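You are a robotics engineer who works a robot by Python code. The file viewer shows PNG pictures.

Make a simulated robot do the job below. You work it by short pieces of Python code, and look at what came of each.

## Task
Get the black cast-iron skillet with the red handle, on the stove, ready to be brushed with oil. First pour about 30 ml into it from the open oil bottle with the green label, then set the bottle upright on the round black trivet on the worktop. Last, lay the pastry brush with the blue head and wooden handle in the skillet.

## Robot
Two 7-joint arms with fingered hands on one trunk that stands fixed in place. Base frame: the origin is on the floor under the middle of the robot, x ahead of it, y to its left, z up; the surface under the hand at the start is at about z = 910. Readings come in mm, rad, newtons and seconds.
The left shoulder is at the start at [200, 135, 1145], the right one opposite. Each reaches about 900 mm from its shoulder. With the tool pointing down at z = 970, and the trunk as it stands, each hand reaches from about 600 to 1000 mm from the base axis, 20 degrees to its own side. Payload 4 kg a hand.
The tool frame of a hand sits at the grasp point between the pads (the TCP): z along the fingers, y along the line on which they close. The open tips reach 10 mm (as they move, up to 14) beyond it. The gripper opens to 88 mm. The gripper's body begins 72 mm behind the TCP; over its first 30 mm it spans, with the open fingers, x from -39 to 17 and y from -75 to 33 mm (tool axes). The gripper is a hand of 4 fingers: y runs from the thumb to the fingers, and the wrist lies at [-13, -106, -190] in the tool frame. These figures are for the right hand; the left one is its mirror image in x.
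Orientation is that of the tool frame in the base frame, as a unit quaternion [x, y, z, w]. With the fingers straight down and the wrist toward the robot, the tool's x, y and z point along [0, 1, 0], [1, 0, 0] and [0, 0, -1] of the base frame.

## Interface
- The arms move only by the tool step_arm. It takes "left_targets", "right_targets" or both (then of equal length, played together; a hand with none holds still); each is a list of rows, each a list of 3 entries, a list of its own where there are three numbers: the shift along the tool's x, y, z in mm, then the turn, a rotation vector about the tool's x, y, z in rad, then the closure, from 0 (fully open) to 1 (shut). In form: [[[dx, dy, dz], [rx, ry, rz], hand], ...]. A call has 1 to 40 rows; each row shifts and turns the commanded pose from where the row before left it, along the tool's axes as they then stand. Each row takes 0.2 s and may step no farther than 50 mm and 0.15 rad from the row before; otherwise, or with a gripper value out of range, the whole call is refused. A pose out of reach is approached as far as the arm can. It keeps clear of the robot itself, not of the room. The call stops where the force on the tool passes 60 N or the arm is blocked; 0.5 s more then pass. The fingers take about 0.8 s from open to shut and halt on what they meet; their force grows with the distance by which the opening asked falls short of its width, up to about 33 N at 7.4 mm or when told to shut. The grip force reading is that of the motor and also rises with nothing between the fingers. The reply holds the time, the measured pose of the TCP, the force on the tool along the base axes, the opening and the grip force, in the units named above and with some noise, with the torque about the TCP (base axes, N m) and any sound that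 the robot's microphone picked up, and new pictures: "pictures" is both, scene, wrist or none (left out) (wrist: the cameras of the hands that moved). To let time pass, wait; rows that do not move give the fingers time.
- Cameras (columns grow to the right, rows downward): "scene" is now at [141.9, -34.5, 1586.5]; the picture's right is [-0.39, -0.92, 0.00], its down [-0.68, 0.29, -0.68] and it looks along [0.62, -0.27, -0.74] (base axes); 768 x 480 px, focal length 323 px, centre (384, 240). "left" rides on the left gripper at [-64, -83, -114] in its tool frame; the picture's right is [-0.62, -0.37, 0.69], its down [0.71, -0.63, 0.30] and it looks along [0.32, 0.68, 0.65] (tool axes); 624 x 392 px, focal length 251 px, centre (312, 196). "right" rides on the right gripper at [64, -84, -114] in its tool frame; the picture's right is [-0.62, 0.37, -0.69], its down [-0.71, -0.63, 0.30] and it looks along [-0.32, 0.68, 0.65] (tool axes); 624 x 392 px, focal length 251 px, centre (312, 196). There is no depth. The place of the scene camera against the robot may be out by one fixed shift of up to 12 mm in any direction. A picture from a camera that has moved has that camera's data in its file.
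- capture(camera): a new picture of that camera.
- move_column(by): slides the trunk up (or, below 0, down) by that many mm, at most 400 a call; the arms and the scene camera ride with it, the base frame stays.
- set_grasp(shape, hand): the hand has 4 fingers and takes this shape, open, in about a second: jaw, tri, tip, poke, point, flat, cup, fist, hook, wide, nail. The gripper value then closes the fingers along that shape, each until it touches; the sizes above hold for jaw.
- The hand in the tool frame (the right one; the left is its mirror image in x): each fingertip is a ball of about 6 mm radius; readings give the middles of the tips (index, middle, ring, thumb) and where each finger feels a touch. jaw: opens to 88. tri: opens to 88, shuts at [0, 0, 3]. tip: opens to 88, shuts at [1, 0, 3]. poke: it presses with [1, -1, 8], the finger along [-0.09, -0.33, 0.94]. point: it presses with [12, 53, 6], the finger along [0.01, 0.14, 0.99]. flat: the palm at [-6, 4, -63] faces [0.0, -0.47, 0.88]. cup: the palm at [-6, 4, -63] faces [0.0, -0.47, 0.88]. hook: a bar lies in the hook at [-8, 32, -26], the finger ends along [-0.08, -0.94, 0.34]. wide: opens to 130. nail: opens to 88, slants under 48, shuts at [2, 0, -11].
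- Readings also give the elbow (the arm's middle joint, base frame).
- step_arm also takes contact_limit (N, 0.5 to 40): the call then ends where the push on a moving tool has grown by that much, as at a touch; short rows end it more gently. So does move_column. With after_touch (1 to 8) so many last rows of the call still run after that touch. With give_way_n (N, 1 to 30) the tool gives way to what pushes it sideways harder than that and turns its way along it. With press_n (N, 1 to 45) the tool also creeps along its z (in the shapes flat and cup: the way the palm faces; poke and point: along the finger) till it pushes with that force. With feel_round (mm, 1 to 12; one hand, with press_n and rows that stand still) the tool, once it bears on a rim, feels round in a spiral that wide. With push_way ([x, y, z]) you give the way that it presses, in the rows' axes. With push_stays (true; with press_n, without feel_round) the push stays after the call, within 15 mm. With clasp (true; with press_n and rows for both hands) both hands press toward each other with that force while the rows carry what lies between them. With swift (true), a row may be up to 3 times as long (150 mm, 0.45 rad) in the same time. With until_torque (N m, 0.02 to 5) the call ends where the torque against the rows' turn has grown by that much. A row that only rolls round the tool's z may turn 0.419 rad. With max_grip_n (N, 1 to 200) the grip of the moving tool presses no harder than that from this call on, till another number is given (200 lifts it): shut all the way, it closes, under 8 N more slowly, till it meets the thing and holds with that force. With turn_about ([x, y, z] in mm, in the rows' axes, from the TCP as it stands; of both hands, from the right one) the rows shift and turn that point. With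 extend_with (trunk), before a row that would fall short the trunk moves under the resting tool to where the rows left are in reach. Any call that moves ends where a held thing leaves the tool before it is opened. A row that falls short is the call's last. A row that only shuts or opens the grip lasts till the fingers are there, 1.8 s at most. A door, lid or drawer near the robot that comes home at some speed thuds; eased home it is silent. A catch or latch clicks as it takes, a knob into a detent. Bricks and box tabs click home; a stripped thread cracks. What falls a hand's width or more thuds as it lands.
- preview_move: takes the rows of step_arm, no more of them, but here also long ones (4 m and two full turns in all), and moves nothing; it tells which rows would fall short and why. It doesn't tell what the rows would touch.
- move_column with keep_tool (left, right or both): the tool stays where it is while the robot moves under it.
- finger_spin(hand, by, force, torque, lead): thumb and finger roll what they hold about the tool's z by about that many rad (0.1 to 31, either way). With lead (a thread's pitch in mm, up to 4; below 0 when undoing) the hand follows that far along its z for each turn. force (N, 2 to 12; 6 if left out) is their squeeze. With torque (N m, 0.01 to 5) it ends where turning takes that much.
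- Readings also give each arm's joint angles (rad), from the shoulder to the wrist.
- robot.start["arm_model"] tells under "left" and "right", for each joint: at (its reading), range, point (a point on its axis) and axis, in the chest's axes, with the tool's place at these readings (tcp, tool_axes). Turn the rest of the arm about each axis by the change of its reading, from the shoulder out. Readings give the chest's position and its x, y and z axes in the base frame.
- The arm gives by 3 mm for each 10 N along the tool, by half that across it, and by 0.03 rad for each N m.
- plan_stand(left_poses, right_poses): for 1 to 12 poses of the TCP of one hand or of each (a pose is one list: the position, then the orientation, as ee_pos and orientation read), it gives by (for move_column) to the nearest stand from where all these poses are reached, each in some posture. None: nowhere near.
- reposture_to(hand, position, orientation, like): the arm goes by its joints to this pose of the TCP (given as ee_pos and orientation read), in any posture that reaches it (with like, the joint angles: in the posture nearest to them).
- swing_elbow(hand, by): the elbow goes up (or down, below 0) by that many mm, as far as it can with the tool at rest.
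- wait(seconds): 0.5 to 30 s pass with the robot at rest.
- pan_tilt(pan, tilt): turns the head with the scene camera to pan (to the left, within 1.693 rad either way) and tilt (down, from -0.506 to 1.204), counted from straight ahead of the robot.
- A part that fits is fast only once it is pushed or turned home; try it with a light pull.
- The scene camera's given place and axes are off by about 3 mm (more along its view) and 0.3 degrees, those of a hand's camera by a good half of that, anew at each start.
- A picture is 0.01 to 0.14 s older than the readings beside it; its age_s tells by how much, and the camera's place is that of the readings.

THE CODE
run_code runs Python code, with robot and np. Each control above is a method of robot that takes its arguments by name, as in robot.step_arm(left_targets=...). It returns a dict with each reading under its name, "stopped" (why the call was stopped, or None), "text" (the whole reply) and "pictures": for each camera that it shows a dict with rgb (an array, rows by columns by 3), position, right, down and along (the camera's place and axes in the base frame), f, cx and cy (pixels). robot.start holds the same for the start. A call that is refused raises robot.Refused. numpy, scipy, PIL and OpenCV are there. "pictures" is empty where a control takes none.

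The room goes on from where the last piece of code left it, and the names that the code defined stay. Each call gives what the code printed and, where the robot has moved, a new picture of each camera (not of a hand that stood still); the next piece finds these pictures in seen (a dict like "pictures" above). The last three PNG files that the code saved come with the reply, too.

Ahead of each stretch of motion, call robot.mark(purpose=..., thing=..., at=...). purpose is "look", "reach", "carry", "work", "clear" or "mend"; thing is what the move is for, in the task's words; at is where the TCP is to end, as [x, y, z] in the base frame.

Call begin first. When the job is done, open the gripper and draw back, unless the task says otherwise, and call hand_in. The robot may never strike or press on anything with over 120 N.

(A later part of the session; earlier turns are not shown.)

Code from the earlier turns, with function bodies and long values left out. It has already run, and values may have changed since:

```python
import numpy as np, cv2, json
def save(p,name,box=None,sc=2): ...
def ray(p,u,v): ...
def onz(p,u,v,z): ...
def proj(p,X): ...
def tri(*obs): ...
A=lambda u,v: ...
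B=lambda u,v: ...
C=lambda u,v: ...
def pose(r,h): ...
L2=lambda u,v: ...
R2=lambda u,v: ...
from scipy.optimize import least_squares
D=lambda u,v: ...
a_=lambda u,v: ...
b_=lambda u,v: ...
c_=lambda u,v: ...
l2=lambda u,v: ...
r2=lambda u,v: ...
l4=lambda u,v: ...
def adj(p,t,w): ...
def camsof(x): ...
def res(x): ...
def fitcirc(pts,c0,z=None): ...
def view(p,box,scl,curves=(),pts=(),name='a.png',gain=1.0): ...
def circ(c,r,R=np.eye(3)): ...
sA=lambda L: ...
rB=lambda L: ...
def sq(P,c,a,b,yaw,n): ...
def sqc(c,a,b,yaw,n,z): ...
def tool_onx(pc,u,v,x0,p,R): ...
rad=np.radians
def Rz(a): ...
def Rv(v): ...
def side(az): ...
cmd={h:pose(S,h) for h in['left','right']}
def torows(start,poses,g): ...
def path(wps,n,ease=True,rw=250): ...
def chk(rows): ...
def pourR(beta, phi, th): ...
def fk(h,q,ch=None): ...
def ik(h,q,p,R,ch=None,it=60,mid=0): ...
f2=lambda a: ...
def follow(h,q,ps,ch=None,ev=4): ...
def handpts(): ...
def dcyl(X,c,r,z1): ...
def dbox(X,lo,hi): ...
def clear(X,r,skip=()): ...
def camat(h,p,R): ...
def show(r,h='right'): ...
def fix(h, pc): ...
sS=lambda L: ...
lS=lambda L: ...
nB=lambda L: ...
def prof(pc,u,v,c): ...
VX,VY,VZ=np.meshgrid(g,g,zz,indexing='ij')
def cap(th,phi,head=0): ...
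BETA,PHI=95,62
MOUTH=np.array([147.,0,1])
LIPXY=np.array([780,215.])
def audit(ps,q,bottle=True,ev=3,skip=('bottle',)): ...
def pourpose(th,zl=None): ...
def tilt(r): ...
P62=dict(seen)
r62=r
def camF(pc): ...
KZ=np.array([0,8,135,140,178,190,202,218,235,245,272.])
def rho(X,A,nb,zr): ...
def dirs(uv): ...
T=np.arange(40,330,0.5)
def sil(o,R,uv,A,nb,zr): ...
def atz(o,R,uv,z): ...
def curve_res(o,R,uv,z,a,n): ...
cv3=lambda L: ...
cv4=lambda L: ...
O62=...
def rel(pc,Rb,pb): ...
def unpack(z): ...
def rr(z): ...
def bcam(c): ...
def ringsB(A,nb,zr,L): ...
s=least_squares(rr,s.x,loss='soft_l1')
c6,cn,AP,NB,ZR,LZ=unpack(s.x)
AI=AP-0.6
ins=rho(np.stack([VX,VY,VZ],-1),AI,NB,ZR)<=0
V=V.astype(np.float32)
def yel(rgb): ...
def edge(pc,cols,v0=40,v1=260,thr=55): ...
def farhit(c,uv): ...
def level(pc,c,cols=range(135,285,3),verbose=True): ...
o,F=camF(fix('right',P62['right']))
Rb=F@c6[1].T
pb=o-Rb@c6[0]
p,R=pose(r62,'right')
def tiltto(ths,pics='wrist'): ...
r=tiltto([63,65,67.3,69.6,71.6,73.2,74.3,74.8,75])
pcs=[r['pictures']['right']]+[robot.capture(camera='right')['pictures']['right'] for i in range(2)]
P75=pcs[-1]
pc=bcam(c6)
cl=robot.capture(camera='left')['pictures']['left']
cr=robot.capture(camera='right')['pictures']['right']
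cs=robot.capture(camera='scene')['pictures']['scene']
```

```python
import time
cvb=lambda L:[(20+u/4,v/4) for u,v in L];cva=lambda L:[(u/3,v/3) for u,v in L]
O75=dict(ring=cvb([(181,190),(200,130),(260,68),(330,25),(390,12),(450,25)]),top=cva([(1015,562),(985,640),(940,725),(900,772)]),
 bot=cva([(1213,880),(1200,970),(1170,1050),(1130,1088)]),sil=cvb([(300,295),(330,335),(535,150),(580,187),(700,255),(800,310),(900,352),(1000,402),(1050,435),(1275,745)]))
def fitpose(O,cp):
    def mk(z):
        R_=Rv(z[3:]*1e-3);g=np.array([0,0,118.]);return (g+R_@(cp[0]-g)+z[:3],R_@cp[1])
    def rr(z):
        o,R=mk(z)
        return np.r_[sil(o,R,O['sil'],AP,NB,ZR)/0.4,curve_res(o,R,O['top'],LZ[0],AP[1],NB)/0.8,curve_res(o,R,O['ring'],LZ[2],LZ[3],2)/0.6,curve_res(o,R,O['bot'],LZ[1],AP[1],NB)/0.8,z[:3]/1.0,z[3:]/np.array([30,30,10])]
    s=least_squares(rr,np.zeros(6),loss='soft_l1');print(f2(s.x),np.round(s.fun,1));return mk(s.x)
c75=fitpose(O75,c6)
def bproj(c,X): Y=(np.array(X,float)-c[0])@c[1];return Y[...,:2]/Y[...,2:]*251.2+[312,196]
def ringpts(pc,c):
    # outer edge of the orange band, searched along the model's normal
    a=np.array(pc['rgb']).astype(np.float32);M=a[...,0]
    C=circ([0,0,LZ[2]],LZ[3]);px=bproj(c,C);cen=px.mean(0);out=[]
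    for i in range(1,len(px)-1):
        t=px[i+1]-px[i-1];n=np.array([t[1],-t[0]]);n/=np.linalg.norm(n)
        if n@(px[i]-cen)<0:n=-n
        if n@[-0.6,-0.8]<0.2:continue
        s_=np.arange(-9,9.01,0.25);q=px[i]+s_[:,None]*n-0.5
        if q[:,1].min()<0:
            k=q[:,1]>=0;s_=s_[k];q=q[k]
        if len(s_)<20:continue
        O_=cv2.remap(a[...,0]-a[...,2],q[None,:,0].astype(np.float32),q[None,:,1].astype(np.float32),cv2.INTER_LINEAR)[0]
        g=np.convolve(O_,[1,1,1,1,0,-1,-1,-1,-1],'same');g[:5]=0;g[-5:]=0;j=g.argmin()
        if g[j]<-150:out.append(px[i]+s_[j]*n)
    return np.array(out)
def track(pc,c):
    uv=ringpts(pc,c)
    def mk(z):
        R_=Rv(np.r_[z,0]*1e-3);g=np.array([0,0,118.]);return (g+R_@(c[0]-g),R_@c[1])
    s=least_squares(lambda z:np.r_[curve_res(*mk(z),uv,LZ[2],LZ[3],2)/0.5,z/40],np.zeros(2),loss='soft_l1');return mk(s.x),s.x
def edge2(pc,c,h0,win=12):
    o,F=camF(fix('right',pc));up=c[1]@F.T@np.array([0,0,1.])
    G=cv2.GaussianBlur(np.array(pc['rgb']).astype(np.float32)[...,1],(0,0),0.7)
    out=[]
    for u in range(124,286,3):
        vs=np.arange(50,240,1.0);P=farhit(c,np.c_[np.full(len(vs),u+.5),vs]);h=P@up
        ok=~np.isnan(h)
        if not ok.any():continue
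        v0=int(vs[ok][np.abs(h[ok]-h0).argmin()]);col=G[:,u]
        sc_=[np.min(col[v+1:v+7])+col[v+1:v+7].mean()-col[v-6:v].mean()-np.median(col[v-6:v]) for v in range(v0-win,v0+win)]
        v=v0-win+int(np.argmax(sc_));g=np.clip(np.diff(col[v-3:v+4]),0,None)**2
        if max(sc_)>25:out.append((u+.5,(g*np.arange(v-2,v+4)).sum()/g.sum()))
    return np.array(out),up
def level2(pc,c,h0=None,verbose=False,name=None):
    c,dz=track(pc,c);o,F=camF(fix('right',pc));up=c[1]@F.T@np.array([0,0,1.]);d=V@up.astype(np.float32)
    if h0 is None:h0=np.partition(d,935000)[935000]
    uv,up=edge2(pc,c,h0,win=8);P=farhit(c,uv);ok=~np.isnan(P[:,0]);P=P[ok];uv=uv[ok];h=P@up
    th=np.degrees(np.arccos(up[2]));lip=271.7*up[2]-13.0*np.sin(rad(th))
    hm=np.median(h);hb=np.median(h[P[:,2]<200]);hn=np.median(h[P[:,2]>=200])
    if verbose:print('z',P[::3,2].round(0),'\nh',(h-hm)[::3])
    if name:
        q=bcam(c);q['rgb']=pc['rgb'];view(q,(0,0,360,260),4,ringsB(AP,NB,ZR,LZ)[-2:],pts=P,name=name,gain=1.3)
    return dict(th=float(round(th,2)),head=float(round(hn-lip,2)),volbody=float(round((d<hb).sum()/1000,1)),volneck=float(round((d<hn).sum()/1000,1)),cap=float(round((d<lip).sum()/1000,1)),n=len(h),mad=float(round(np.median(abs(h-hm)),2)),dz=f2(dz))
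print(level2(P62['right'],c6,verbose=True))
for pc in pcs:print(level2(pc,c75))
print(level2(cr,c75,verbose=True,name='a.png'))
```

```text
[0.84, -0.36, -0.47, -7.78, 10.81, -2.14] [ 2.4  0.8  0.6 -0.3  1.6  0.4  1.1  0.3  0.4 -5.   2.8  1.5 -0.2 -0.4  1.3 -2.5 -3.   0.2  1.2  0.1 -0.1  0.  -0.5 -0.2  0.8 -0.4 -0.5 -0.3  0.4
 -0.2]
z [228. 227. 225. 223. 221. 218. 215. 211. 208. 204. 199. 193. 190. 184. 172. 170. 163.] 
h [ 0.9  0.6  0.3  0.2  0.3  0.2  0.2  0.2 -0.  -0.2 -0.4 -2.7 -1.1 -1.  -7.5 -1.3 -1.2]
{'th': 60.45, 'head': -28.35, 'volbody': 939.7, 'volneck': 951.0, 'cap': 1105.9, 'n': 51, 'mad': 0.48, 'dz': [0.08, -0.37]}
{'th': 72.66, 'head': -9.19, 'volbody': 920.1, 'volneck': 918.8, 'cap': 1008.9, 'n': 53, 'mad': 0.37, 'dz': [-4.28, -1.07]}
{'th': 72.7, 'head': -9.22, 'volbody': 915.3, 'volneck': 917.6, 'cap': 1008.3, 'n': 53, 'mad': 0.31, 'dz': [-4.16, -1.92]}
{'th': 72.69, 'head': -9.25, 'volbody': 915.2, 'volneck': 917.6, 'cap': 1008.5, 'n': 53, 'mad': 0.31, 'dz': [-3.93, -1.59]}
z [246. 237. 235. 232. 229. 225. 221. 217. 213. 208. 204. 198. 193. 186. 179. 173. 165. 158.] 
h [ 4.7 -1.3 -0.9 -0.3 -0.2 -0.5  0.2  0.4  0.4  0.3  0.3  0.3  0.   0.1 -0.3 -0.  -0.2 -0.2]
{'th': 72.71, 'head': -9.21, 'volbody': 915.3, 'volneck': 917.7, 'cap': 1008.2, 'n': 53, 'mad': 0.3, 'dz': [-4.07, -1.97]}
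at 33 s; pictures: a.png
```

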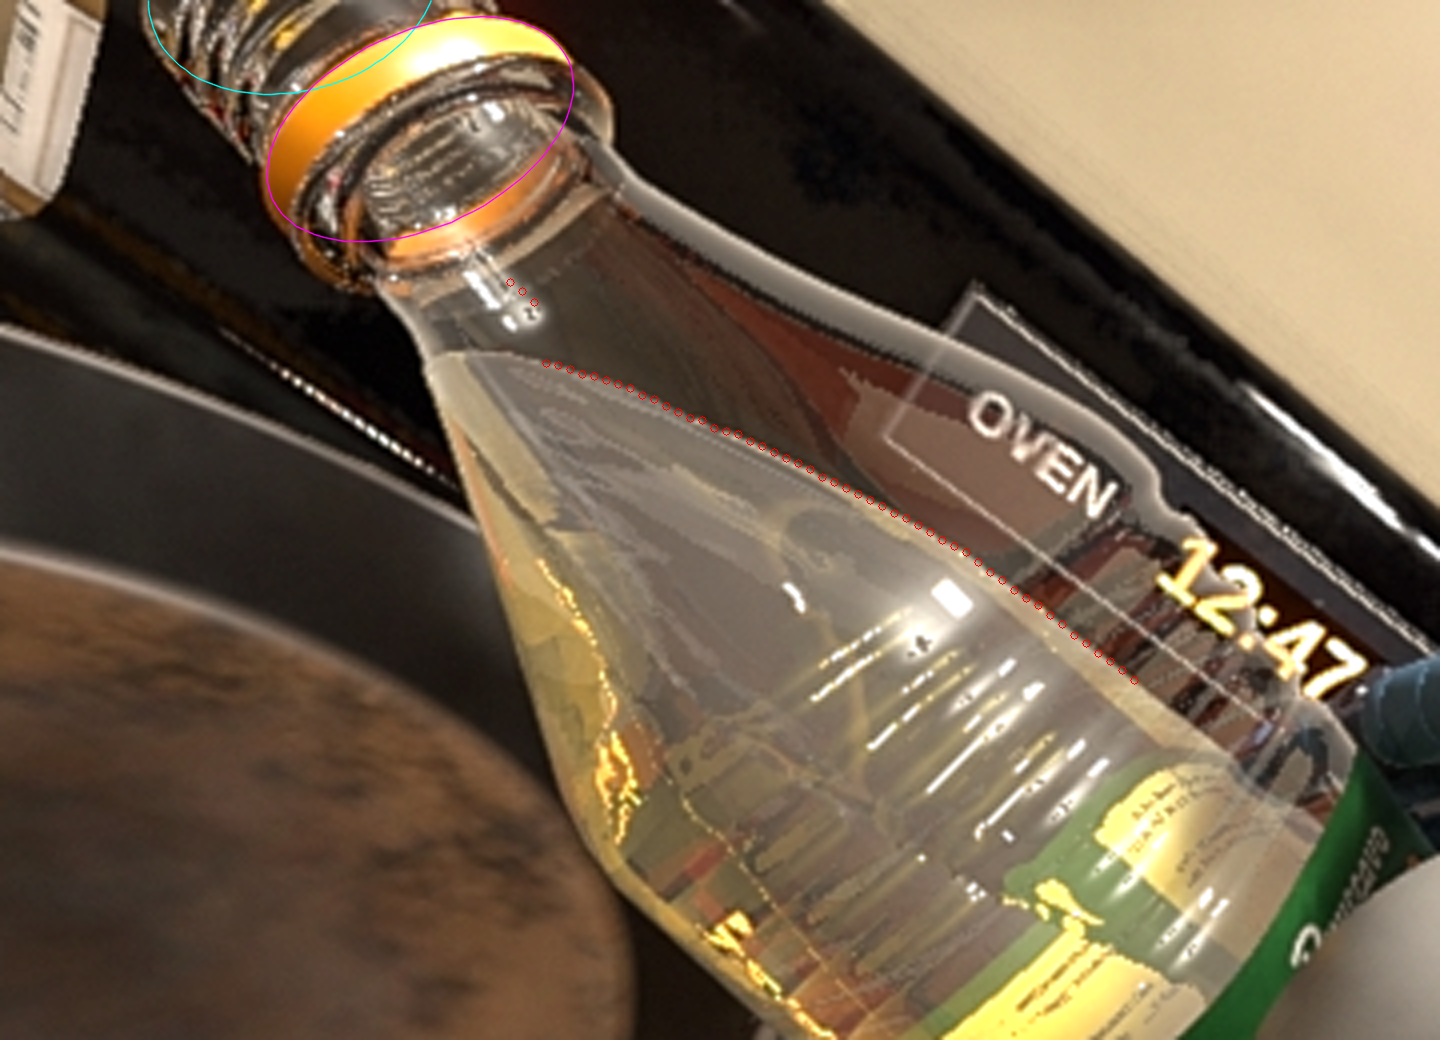

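```python
t0=time.time();Wb=[]
for i in range(2):
    w=robot.wait(seconds=10);Wb.append(w['right_mean force']);pc=robot.capture(camera='right')['pictures']['right']
    print(w['right_mean force'],round(tilt(w),2),level2(pc,c75),round(time.time()-t0,1))
level2(pc,c75,name='a.png')
```

```text
[0.02, -0.07, -8.69] 75.02 {'th': 72.66, 'head': -9.22, 'volbody': 915.3, 'volneck': 918.4, 'cap': 1008.9, 'n': 53, 'mad': 0.28, 'dz': [-4.37, -1.29]} 34.6
[0.06, 0.01, -8.66] 75.13 {'th': 72.63, 'head': -9.33, 'volbody': 915.0, 'volneck': 918.1, 'cap': 1009.5, 'n': 53, 'mad': 0.27, 'dz': [-4.55, -0.59]} 64.7
at 53 s; pictures: scene, a.png
```

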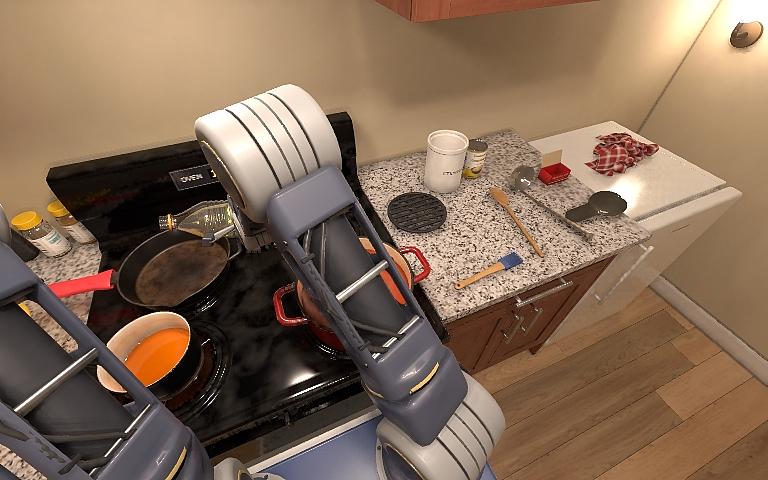

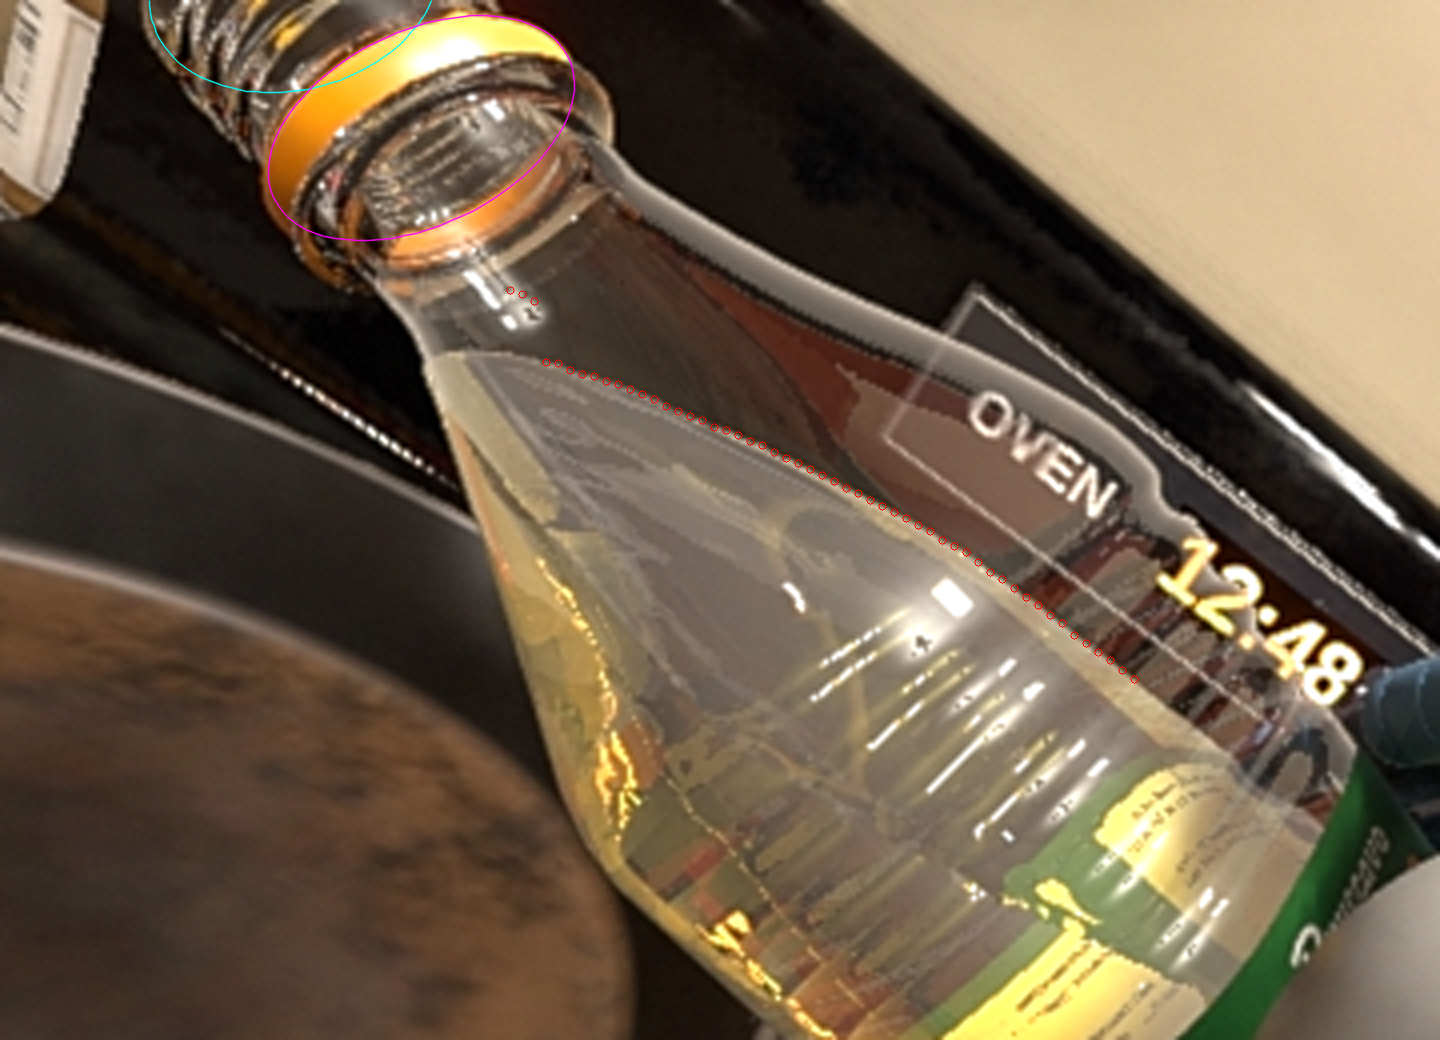

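```python
def pourpose(th):
    R=pourR(BETA,PHI,th);d=np.array([np.cos(rad(BETA)),np.sin(rad(BETA)),0])
    zl=max(982+272*np.cos(rad(th))+31*np.sin(rad(th)),1066)
    low=d*np.cos(rad(th))-np.array([0,0,np.sin(rad(th))])
    return np.array([*LIPXY,zl])-13*low-R@MOUTH,R
T=np.arange(75,240,1.0)
Vs=V[np.random.default_rng(2).permutation(len(V))[:len(V)//3]]
def edge2(pc,c,h0,win=12):
    o,F=camF(fix('right',pc));up=c[1]@F.T@np.array([0,0,1.])
    G=cv2.GaussianBlur(np.array(pc['rgb']).astype(np.float32)[...,1],(0,0),0.7);out=[]
    # far edge of the level plane, from the model's rings
    pts=[]
    for z in np.arange(158,232,2.0):
        a=np.interp(z,KZ,AI);n=np.interp(z,[0,180,ZR,272],[NB,NB,2,2]);C=sqc([0,0],a,a,0,n,z);h=C@up-h0
        j=np.where(h[:-1]*h[1:]<0)[0]
        if len(j)==0:continue
        Q=np.array([C[k]+(C[k+1]-C[k])*h[k]/(h[k]-h[k+1]) for k in j]);pts.append(Q[np.linalg.norm(Q-c[0],axis=1).argmax()])
    for u,v0 in bproj(c,np.array(pts)).astype(int):
        col=G[:,u]
        sc_=[np.min(col[v+1:v+7])+col[v+1:v+7].mean()-col[v-6:v].mean()-np.median(col[v-6:v]) for v in range(v0-win,v0+win)]
        v=v0-win+int(np.argmax(sc_));g=np.clip(np.diff(col[v-3:v+4]),0,None)**2
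        if max(sc_)>25:out.append((u+.5,(g*np.arange(v-2,v+4)).sum()/g.sum()))
    return np.array(out),up
def level2(pc,c,v0=905,verbose=False,name=None):
    c,dz=track(pc,c);o,F=camF(fix('right',pc));up=c[1]@F.T@np.array([0,0,1.]);d=V@up.astype(np.float32)
    k=int(v0*1000/8);h0=np.partition(d[::8],k)[k]
    uv,up=edge2(pc,c,h0,win=9);P=farhit(c,uv);ok=~np.isnan(P[:,0]);P=P[ok];h=P@up
    th=np.degrees(np.arccos(up[2]));lip=271.7*up[2]-13.0*np.sin(rad(th))
    hm=np.median(h);hb=np.median(h[P[:,2]<195]);hn=np.median(h[P[:,2]>=195])
    if verbose:print('z',P[::2,2].round(0),'\nh',(h-hm)[::2])
    if name:
        q=bcam(c);q['rgb']=pc['rgb'];view(q,(0,0,360,260),4,ringsB(AP,NB,ZR,LZ)[-2:],pts=P,name=name,gain=1.3)
    return dict(th=float(round(th,2)),head=float(round(hn-lip,2)),vb=float(round((d<hb).sum()/1000,1)),vn=float(round((d<hn).sum()/1000,1)),cap=float(round((d<lip).sum()/1000,1)),n=len(h),mad=float(round(np.median(abs(h-hm)),2)),dz=f2(dz))
t0=time.time();print(level2(pc,c75,verbose=True),time.time()-t0)
r=tiltto([75.4,76,76.6,77,77.2]);print(r['stopped'],r['clock'],tilt(r))
for i in range(2):
    pc=robot.capture(camera='right')['pictures']['right'];print(level2(pc,c75,name='a.png' if i else None))
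view(robot.capture(camera='left')['pictures']['left'],(290,0,470,200),5,name='b.png',gain=1.3)
```

```text
z [158. 162. 166. 171. 175. 179. 183. 186. 186. 195. 199. 203. 207. 211. 215. 219. 223. 226. 231.] 
h [-0.2 -0.1 -0.3 -0.1  0.1 -0.2 -0.1  0.  -6.2  0.3  0.3  0.2  0.2  0.3  0.3  0.3 -0.2 -0.5 -0.3]
{'th': 72.63, 'head': -9.25, 'vb': 914.9, 'vn': 919.0, 'cap': 1009.5, 'n': 37, 'mad': 0.24, 'dz': [-4.55, -0.59]} 0.08991360664367676
None 54.0 77.13909153819642
{'th': 74.67, 'head': -4.86, 'vb': 918.9, 'vn': 920.2, 'cap': 973.9, 'n': 37, 'mad': 0.23, 'dz': [-3.97, 1.01]}
{'th': 74.68, 'head': -5.04, 'vb': 914.2, 'vn': 917.8, 'cap': 973.7, 'n': 37, 'mad': 0.25, 'dz': [-4.21, 0.75]}
at 55 s; pictures: scene, right, a.png, b.png
```

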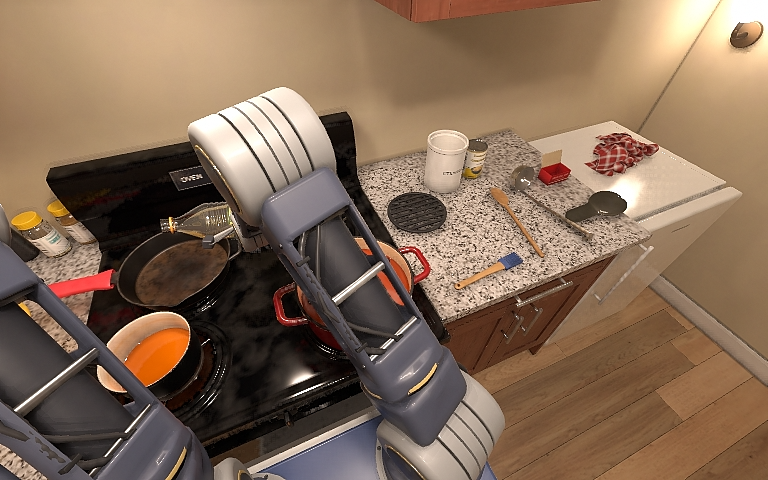

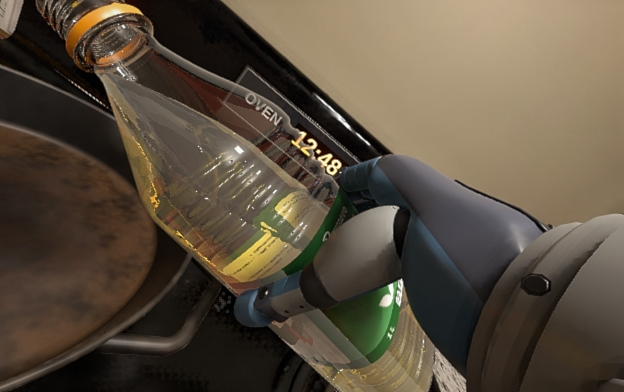

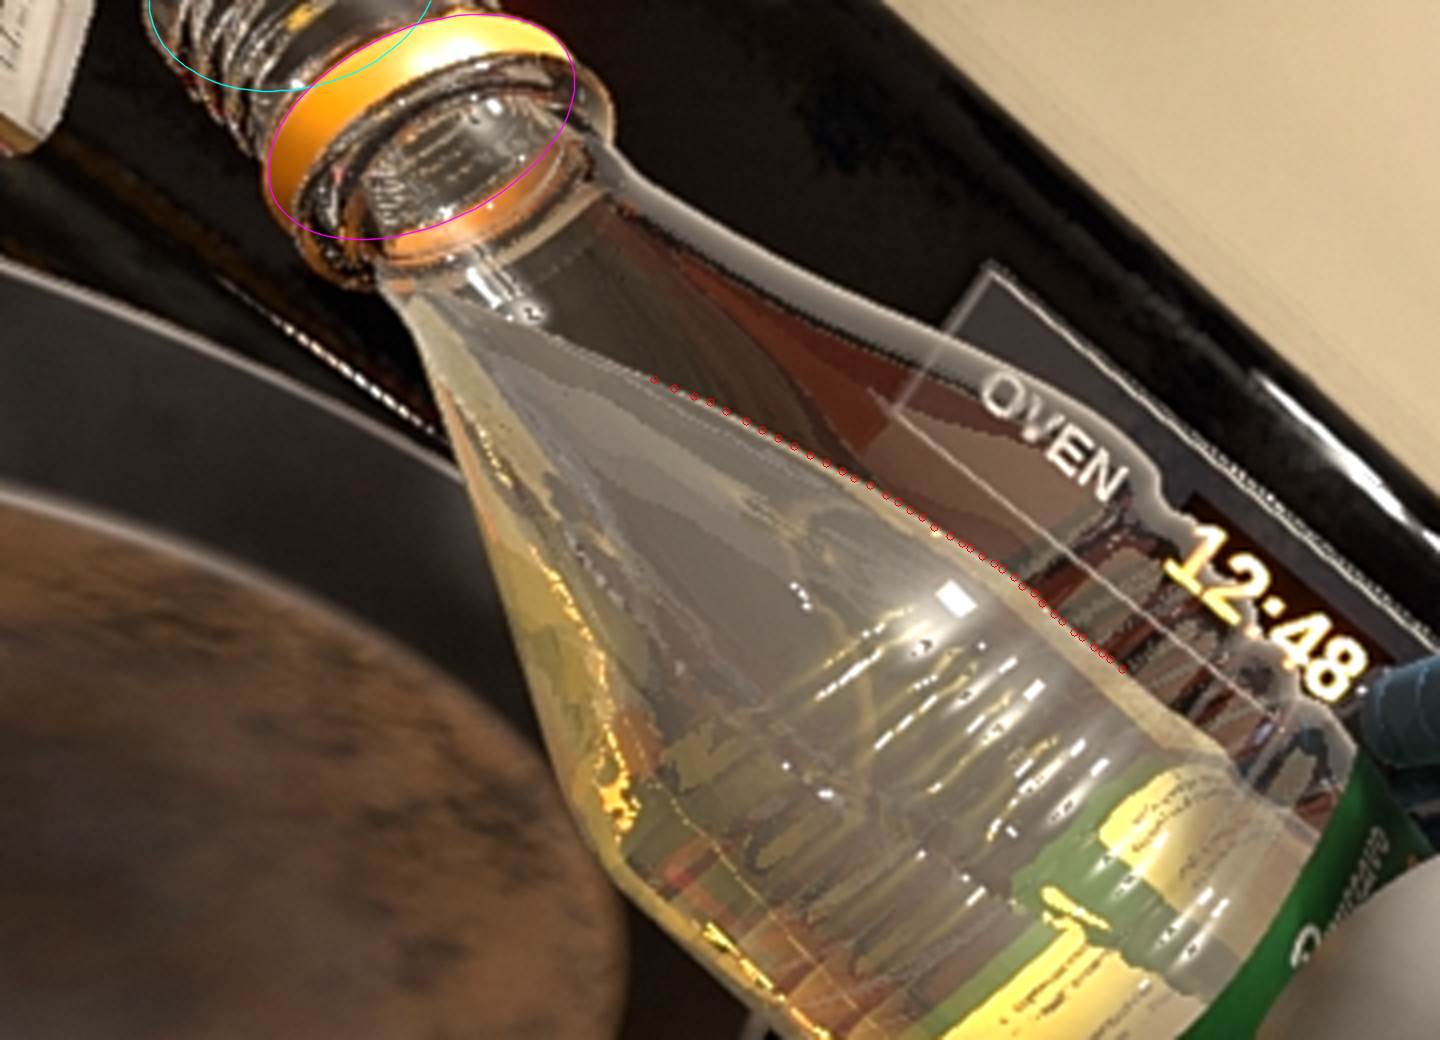

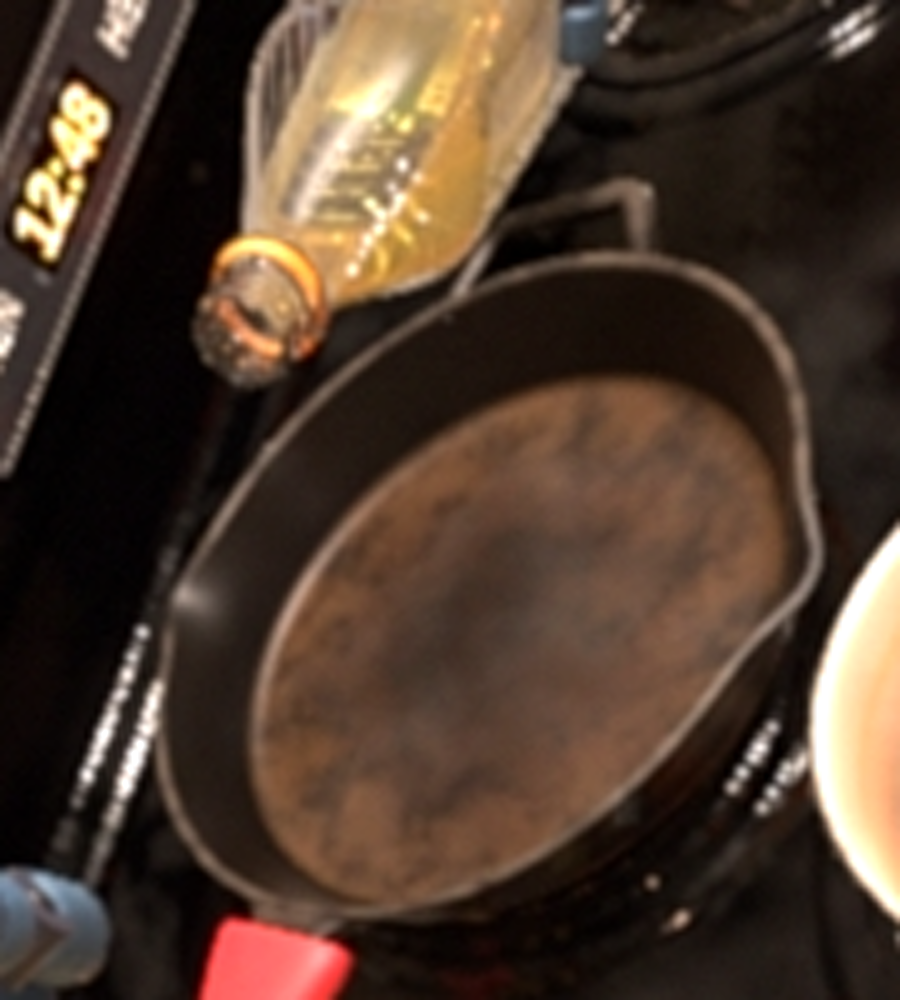

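```python
VB0=916.8;log=[];frames=[]
def out_of(l): return VB0-(l['vb']+l['vn'])/2
th=77.2;res_='hold'
for th2 in [78.2,78.8,79.3]:
    r=tiltto([th+(th2-th)*0.5,th2]);th=th2
    pc=r['pictures']['right'];l=level2(pc,c75);print(r['clock'],th,l,round(out_of(l),1));frames.append(pc)
    if out_of(l)>8:break
for i in range(4):
    w=robot.wait(seconds=0.5);pc=robot.capture(camera='right')['pictures']['right'];l=level2(pc,c75);print(w['clock'],th,l,round(out_of(l),1));frames.append(pc)
    if out_of(l)>24:
        r=tiltto([th-1.5,th-3.5,th-4.5]);th-=4.5;res_='back';break
print(res_)
level2(pc,c75,name='a.png')
view(robot.capture(camera='left')['pictures']['left'],(290,0,470,200),5,name='b.png',gain=1.3)
```

```text
55.2 78.2 {'th': 75.52, 'head': -3.05, 'vb': 921.2, 'vn': 920.2, 'cap': 955.8, 'n': 37, 'mad': 0.16, 'dz': [-4.51, 3.07]} -3.9
56.5 78.8 {'th': 76.26, 'head': -1.88, 'vb': 910.4, 'vn': 915.0, 'cap': 938.2, 'n': 37, 'mad': 0.22, 'dz': [-5.37, 2.32]} 4.1
57.7 79.3 {'th': 76.64, 'head': -0.96, 'vb': 911.7, 'vn': 916.1, 'cap': 928.3, 'n': 37, 'mad': 0.19, 'dz': [-5.76, 0.93]} 2.9
58.8 79.3 {'th': 76.58, 'head': -0.75, 'vb': 915.2, 'vn': 920.5, 'cap': 930.0, 'n': 37, 'mad': 0.24, 'dz': [-5.11, 3.15]} -1.1
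59.3 79.3 {'th': 76.57, 'head': -0.82, 'vb': 914.7, 'vn': 919.7, 'cap': 930.1, 'n': 37, 'mad': 0.26, 'dz': [-5.56, 3.01]} -0.4
59.8 79.3 {'th': 76.56, 'head': -0.86, 'vb': 914.7, 'vn': 919.5, 'cap': 930.3, 'n': 37, 'mad': 0.23, 'dz': [-5.54, 3.21]} -0.3
60.4 79.3 {'th': 76.57, 'head': -0.81, 'vb': 914.7, 'vn': 919.9, 'cap': 930.1, 'n': 37, 'mad': 0.23, 'dz': [-5.15, 3.23]} -0.5
hold
at 60 s; pictures: scene, a.png, b.png
```

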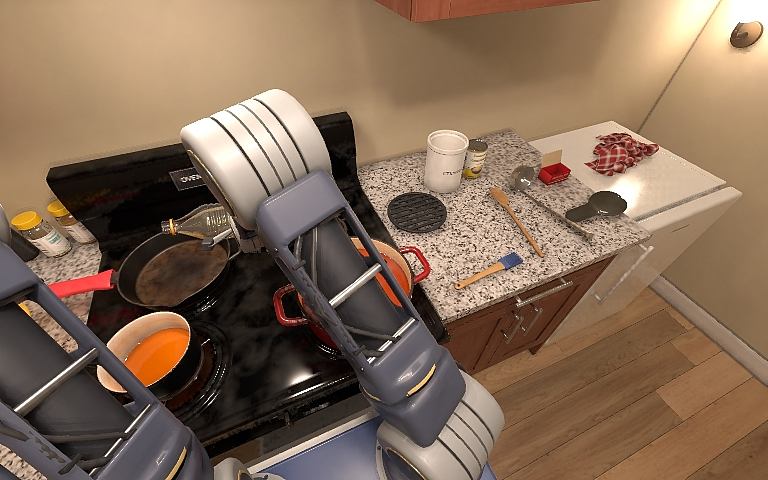

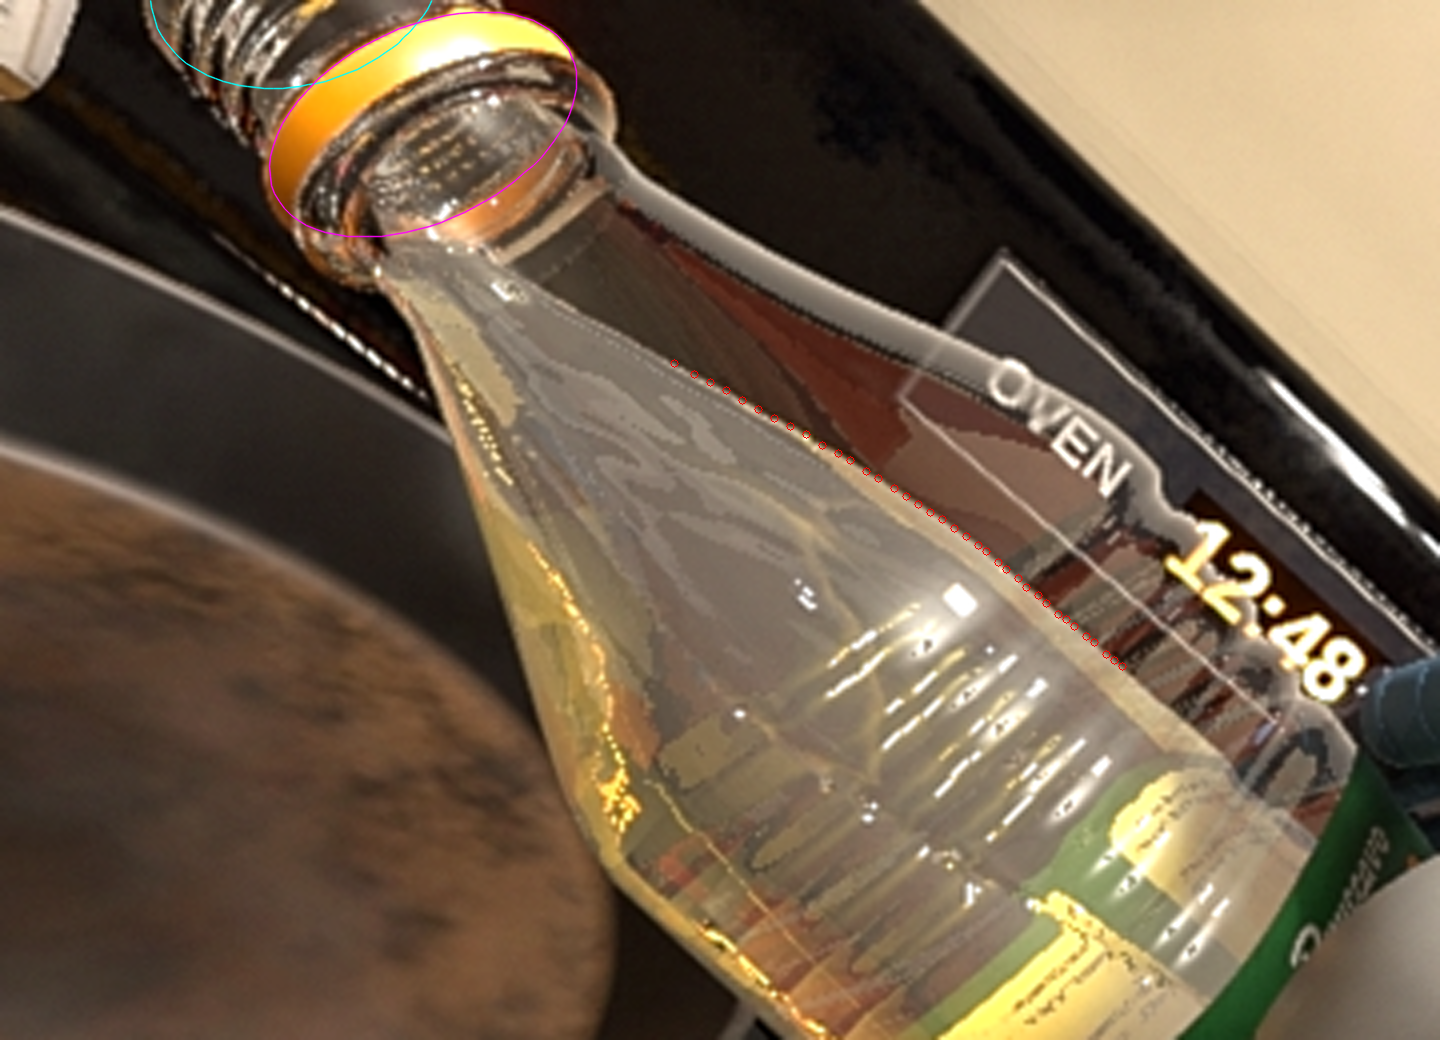

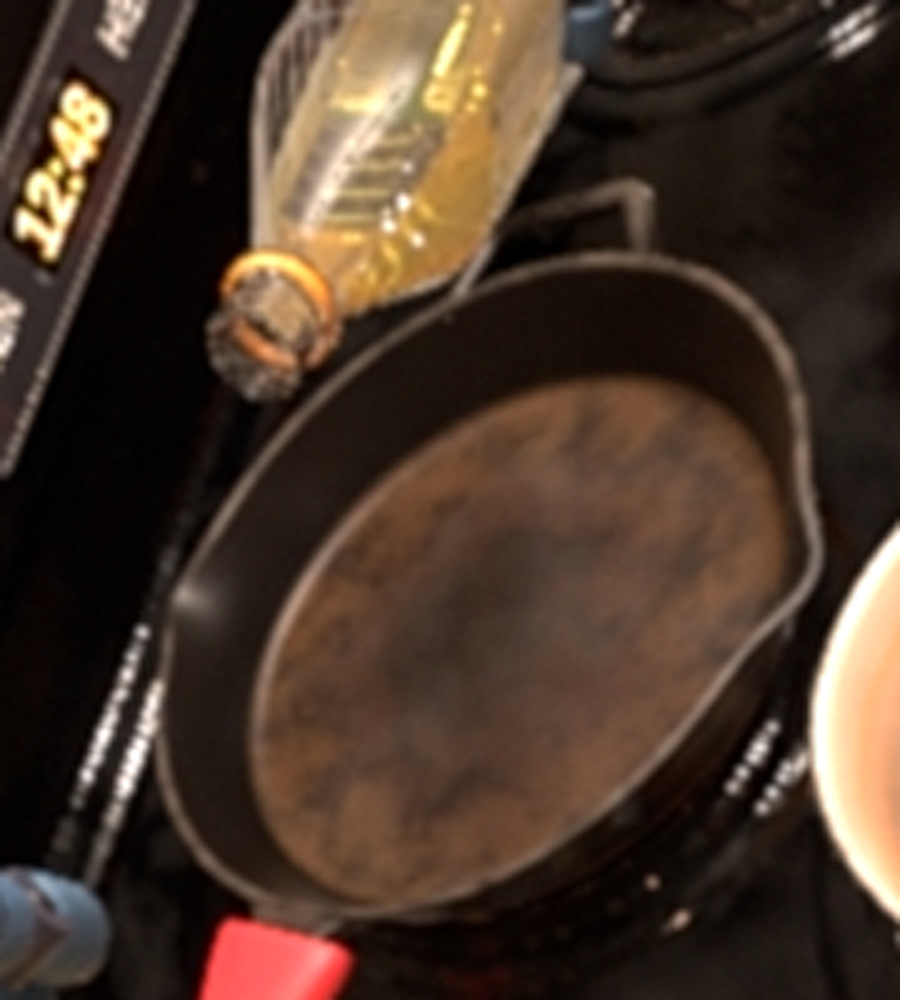

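```python
VB0=917.2
def watch(n,stop=24):
    global th,pc,r
    for i in range(n):
        w=robot.wait(seconds=0.5);pc=robot.capture(camera='right')['pictures']['right'];l=level2(pc,c75);print(w['clock'],th,l,round(out_of(l),1));frames.append(pc)
        if out_of(l)>stop:
            r=tiltto([th-1.5,th-3.5,th-4.5]);th-=4.5;print('back');return True
r=tiltto([79.7,80.1,80.3]);th=80.3
pc=r['pictures']['right'];l=level2(pc,c75);print(r['clock'],th,l,round(out_of(l),1));frames.append(pc)
watch(4)
view(pc,(0,0,360,392),3,name='a.png',gain=1.3)
view(robot.capture(camera='left')['pictures']['left'],(290,0,470,200),5,name='b.png',gain=1.3)
```

```text
61.2 80.3 {'th': 77.8, 'head': 1.06, 'vb': 902.2, 'vn': 908.7, 'cap': 894.1, 'n': 37, 'mad': 0.22, 'dz': [-5.74, 2.22]} 11.8
62.2 80.3 {'th': 77.73, 'head': 1.64, 'vb': 913.1, 'vn': 918.7, 'cap': 896.4, 'n': 37, 'mad': 0.2, 'dz': [-5.74, 3.64]} 1.3
62.7 80.3 {'th': 77.75, 'head': 1.64, 'vb': 913.4, 'vn': 918.1, 'cap': 895.8, 'n': 37, 'mad': 0.21, 'dz': [-5.55, 3.3]} 1.5
63.2 80.3 {'th': 77.72, 'head': 1.57, 'vb': 913.3, 'vn': 917.8, 'cap': 896.6, 'n': 37, 'mad': 0.19, 'dz': [-5.84, 3.65]} 1.7
63.7 80.3 {'th': 77.73, 'head': 1.59, 'vb': 913.4, 'vn': 917.9, 'cap': 896.3, 'n': 37, 'mad': 0.21, 'dz': [-5.76, 3.53]} 1.6
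at 64 s; pictures: scene, a.png, b.png
```

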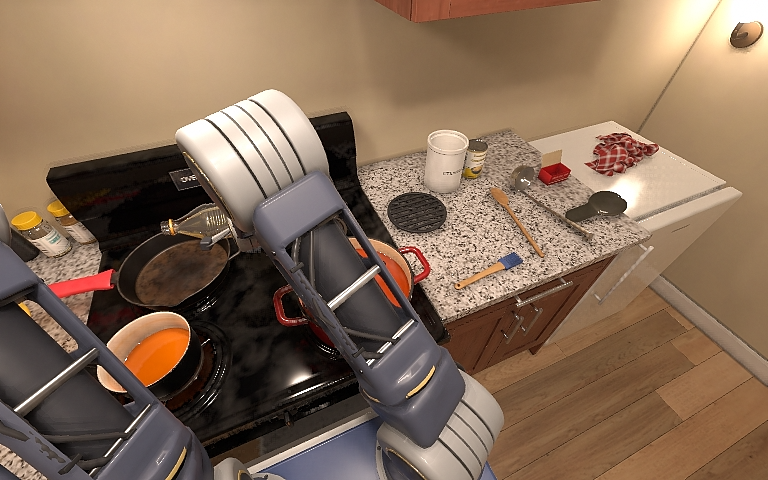

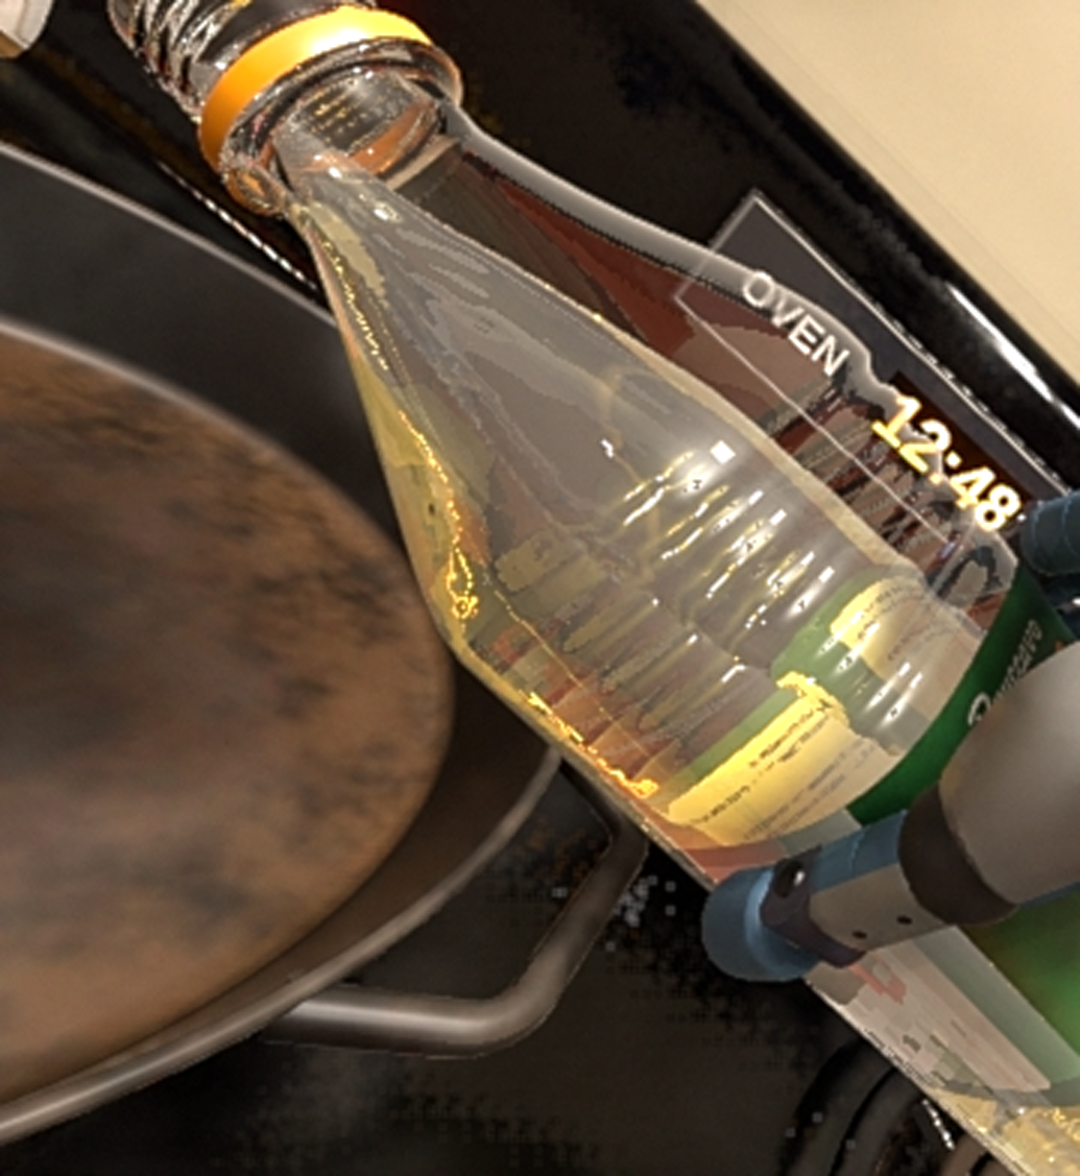

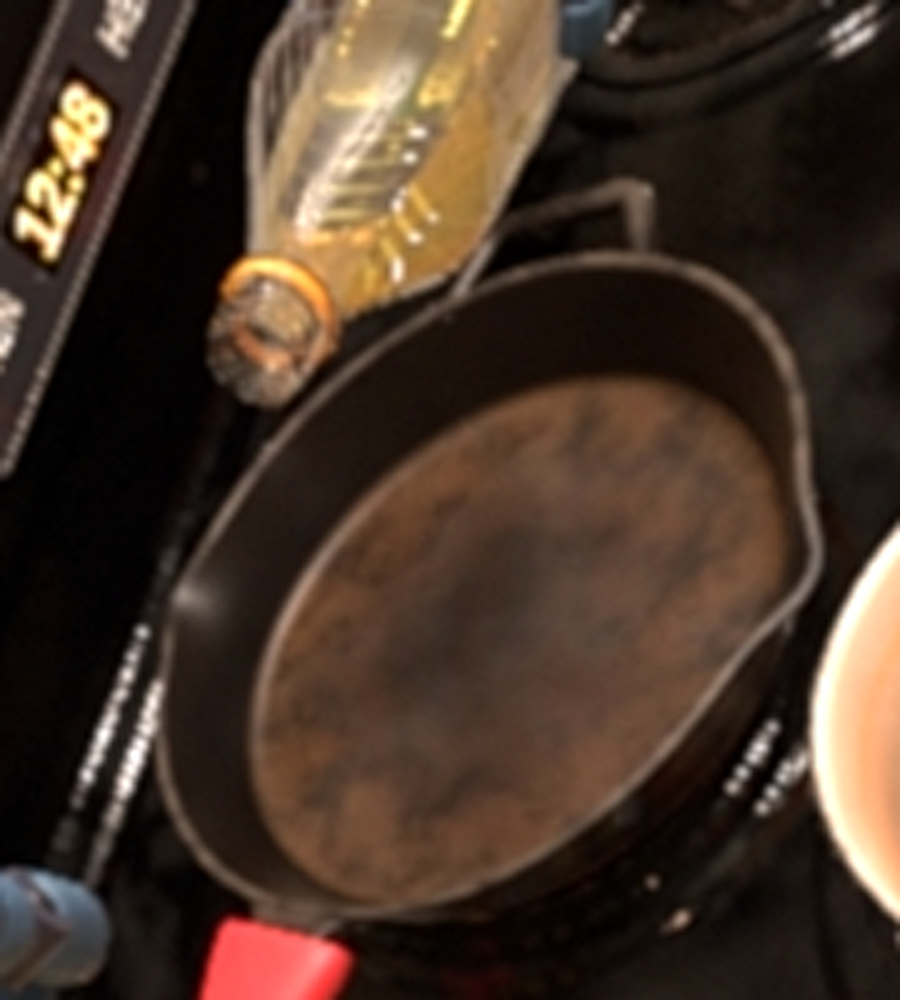

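```python
VB0=915.8
r=tiltto([80.6,80.9,81.1],'none');th=81.1
watch(4)
view(pc,(0,0,360,392),3,name='a.png',gain=1.3)
view(robot.capture(camera='left')['pictures']['left'],(290,0,470,200),5,name='b.png',gain=1.3)
```

```text
65.6 81.1 {'th': 78.24, 'head': 2.6, 'vb': 915.5, 'vn': 916.0, 'cap': 879.0, 'n': 37, 'mad': 0.16, 'dz': [-6.13, 4.63]} 0.0
67.2 81.1 {'th': 78.25, 'head': 2.59, 'vb': 914.0, 'vn': 915.6, 'cap': 878.7, 'n': 37, 'mad': 0.12, 'dz': [-5.96, 4.56]} 1.0
68.7 81.1 {'th': 78.26, 'head': 1.95, 'vb': 907.1, 'vn': 906.5, 'cap': 878.3, 'n': 37, 'mad': 0.12, 'dz': [-5.87, 4.41]} 9.0
70.2 81.1 {'th': 78.23, 'head': 1.83, 'vb': 901.4, 'vn': 905.7, 'cap': 879.4, 'n': 37, 'mad': 0.17, 'dz': [-5.61, 5.08]} 12.2
at 72 s; pictures: scene, a.png, b.png
```

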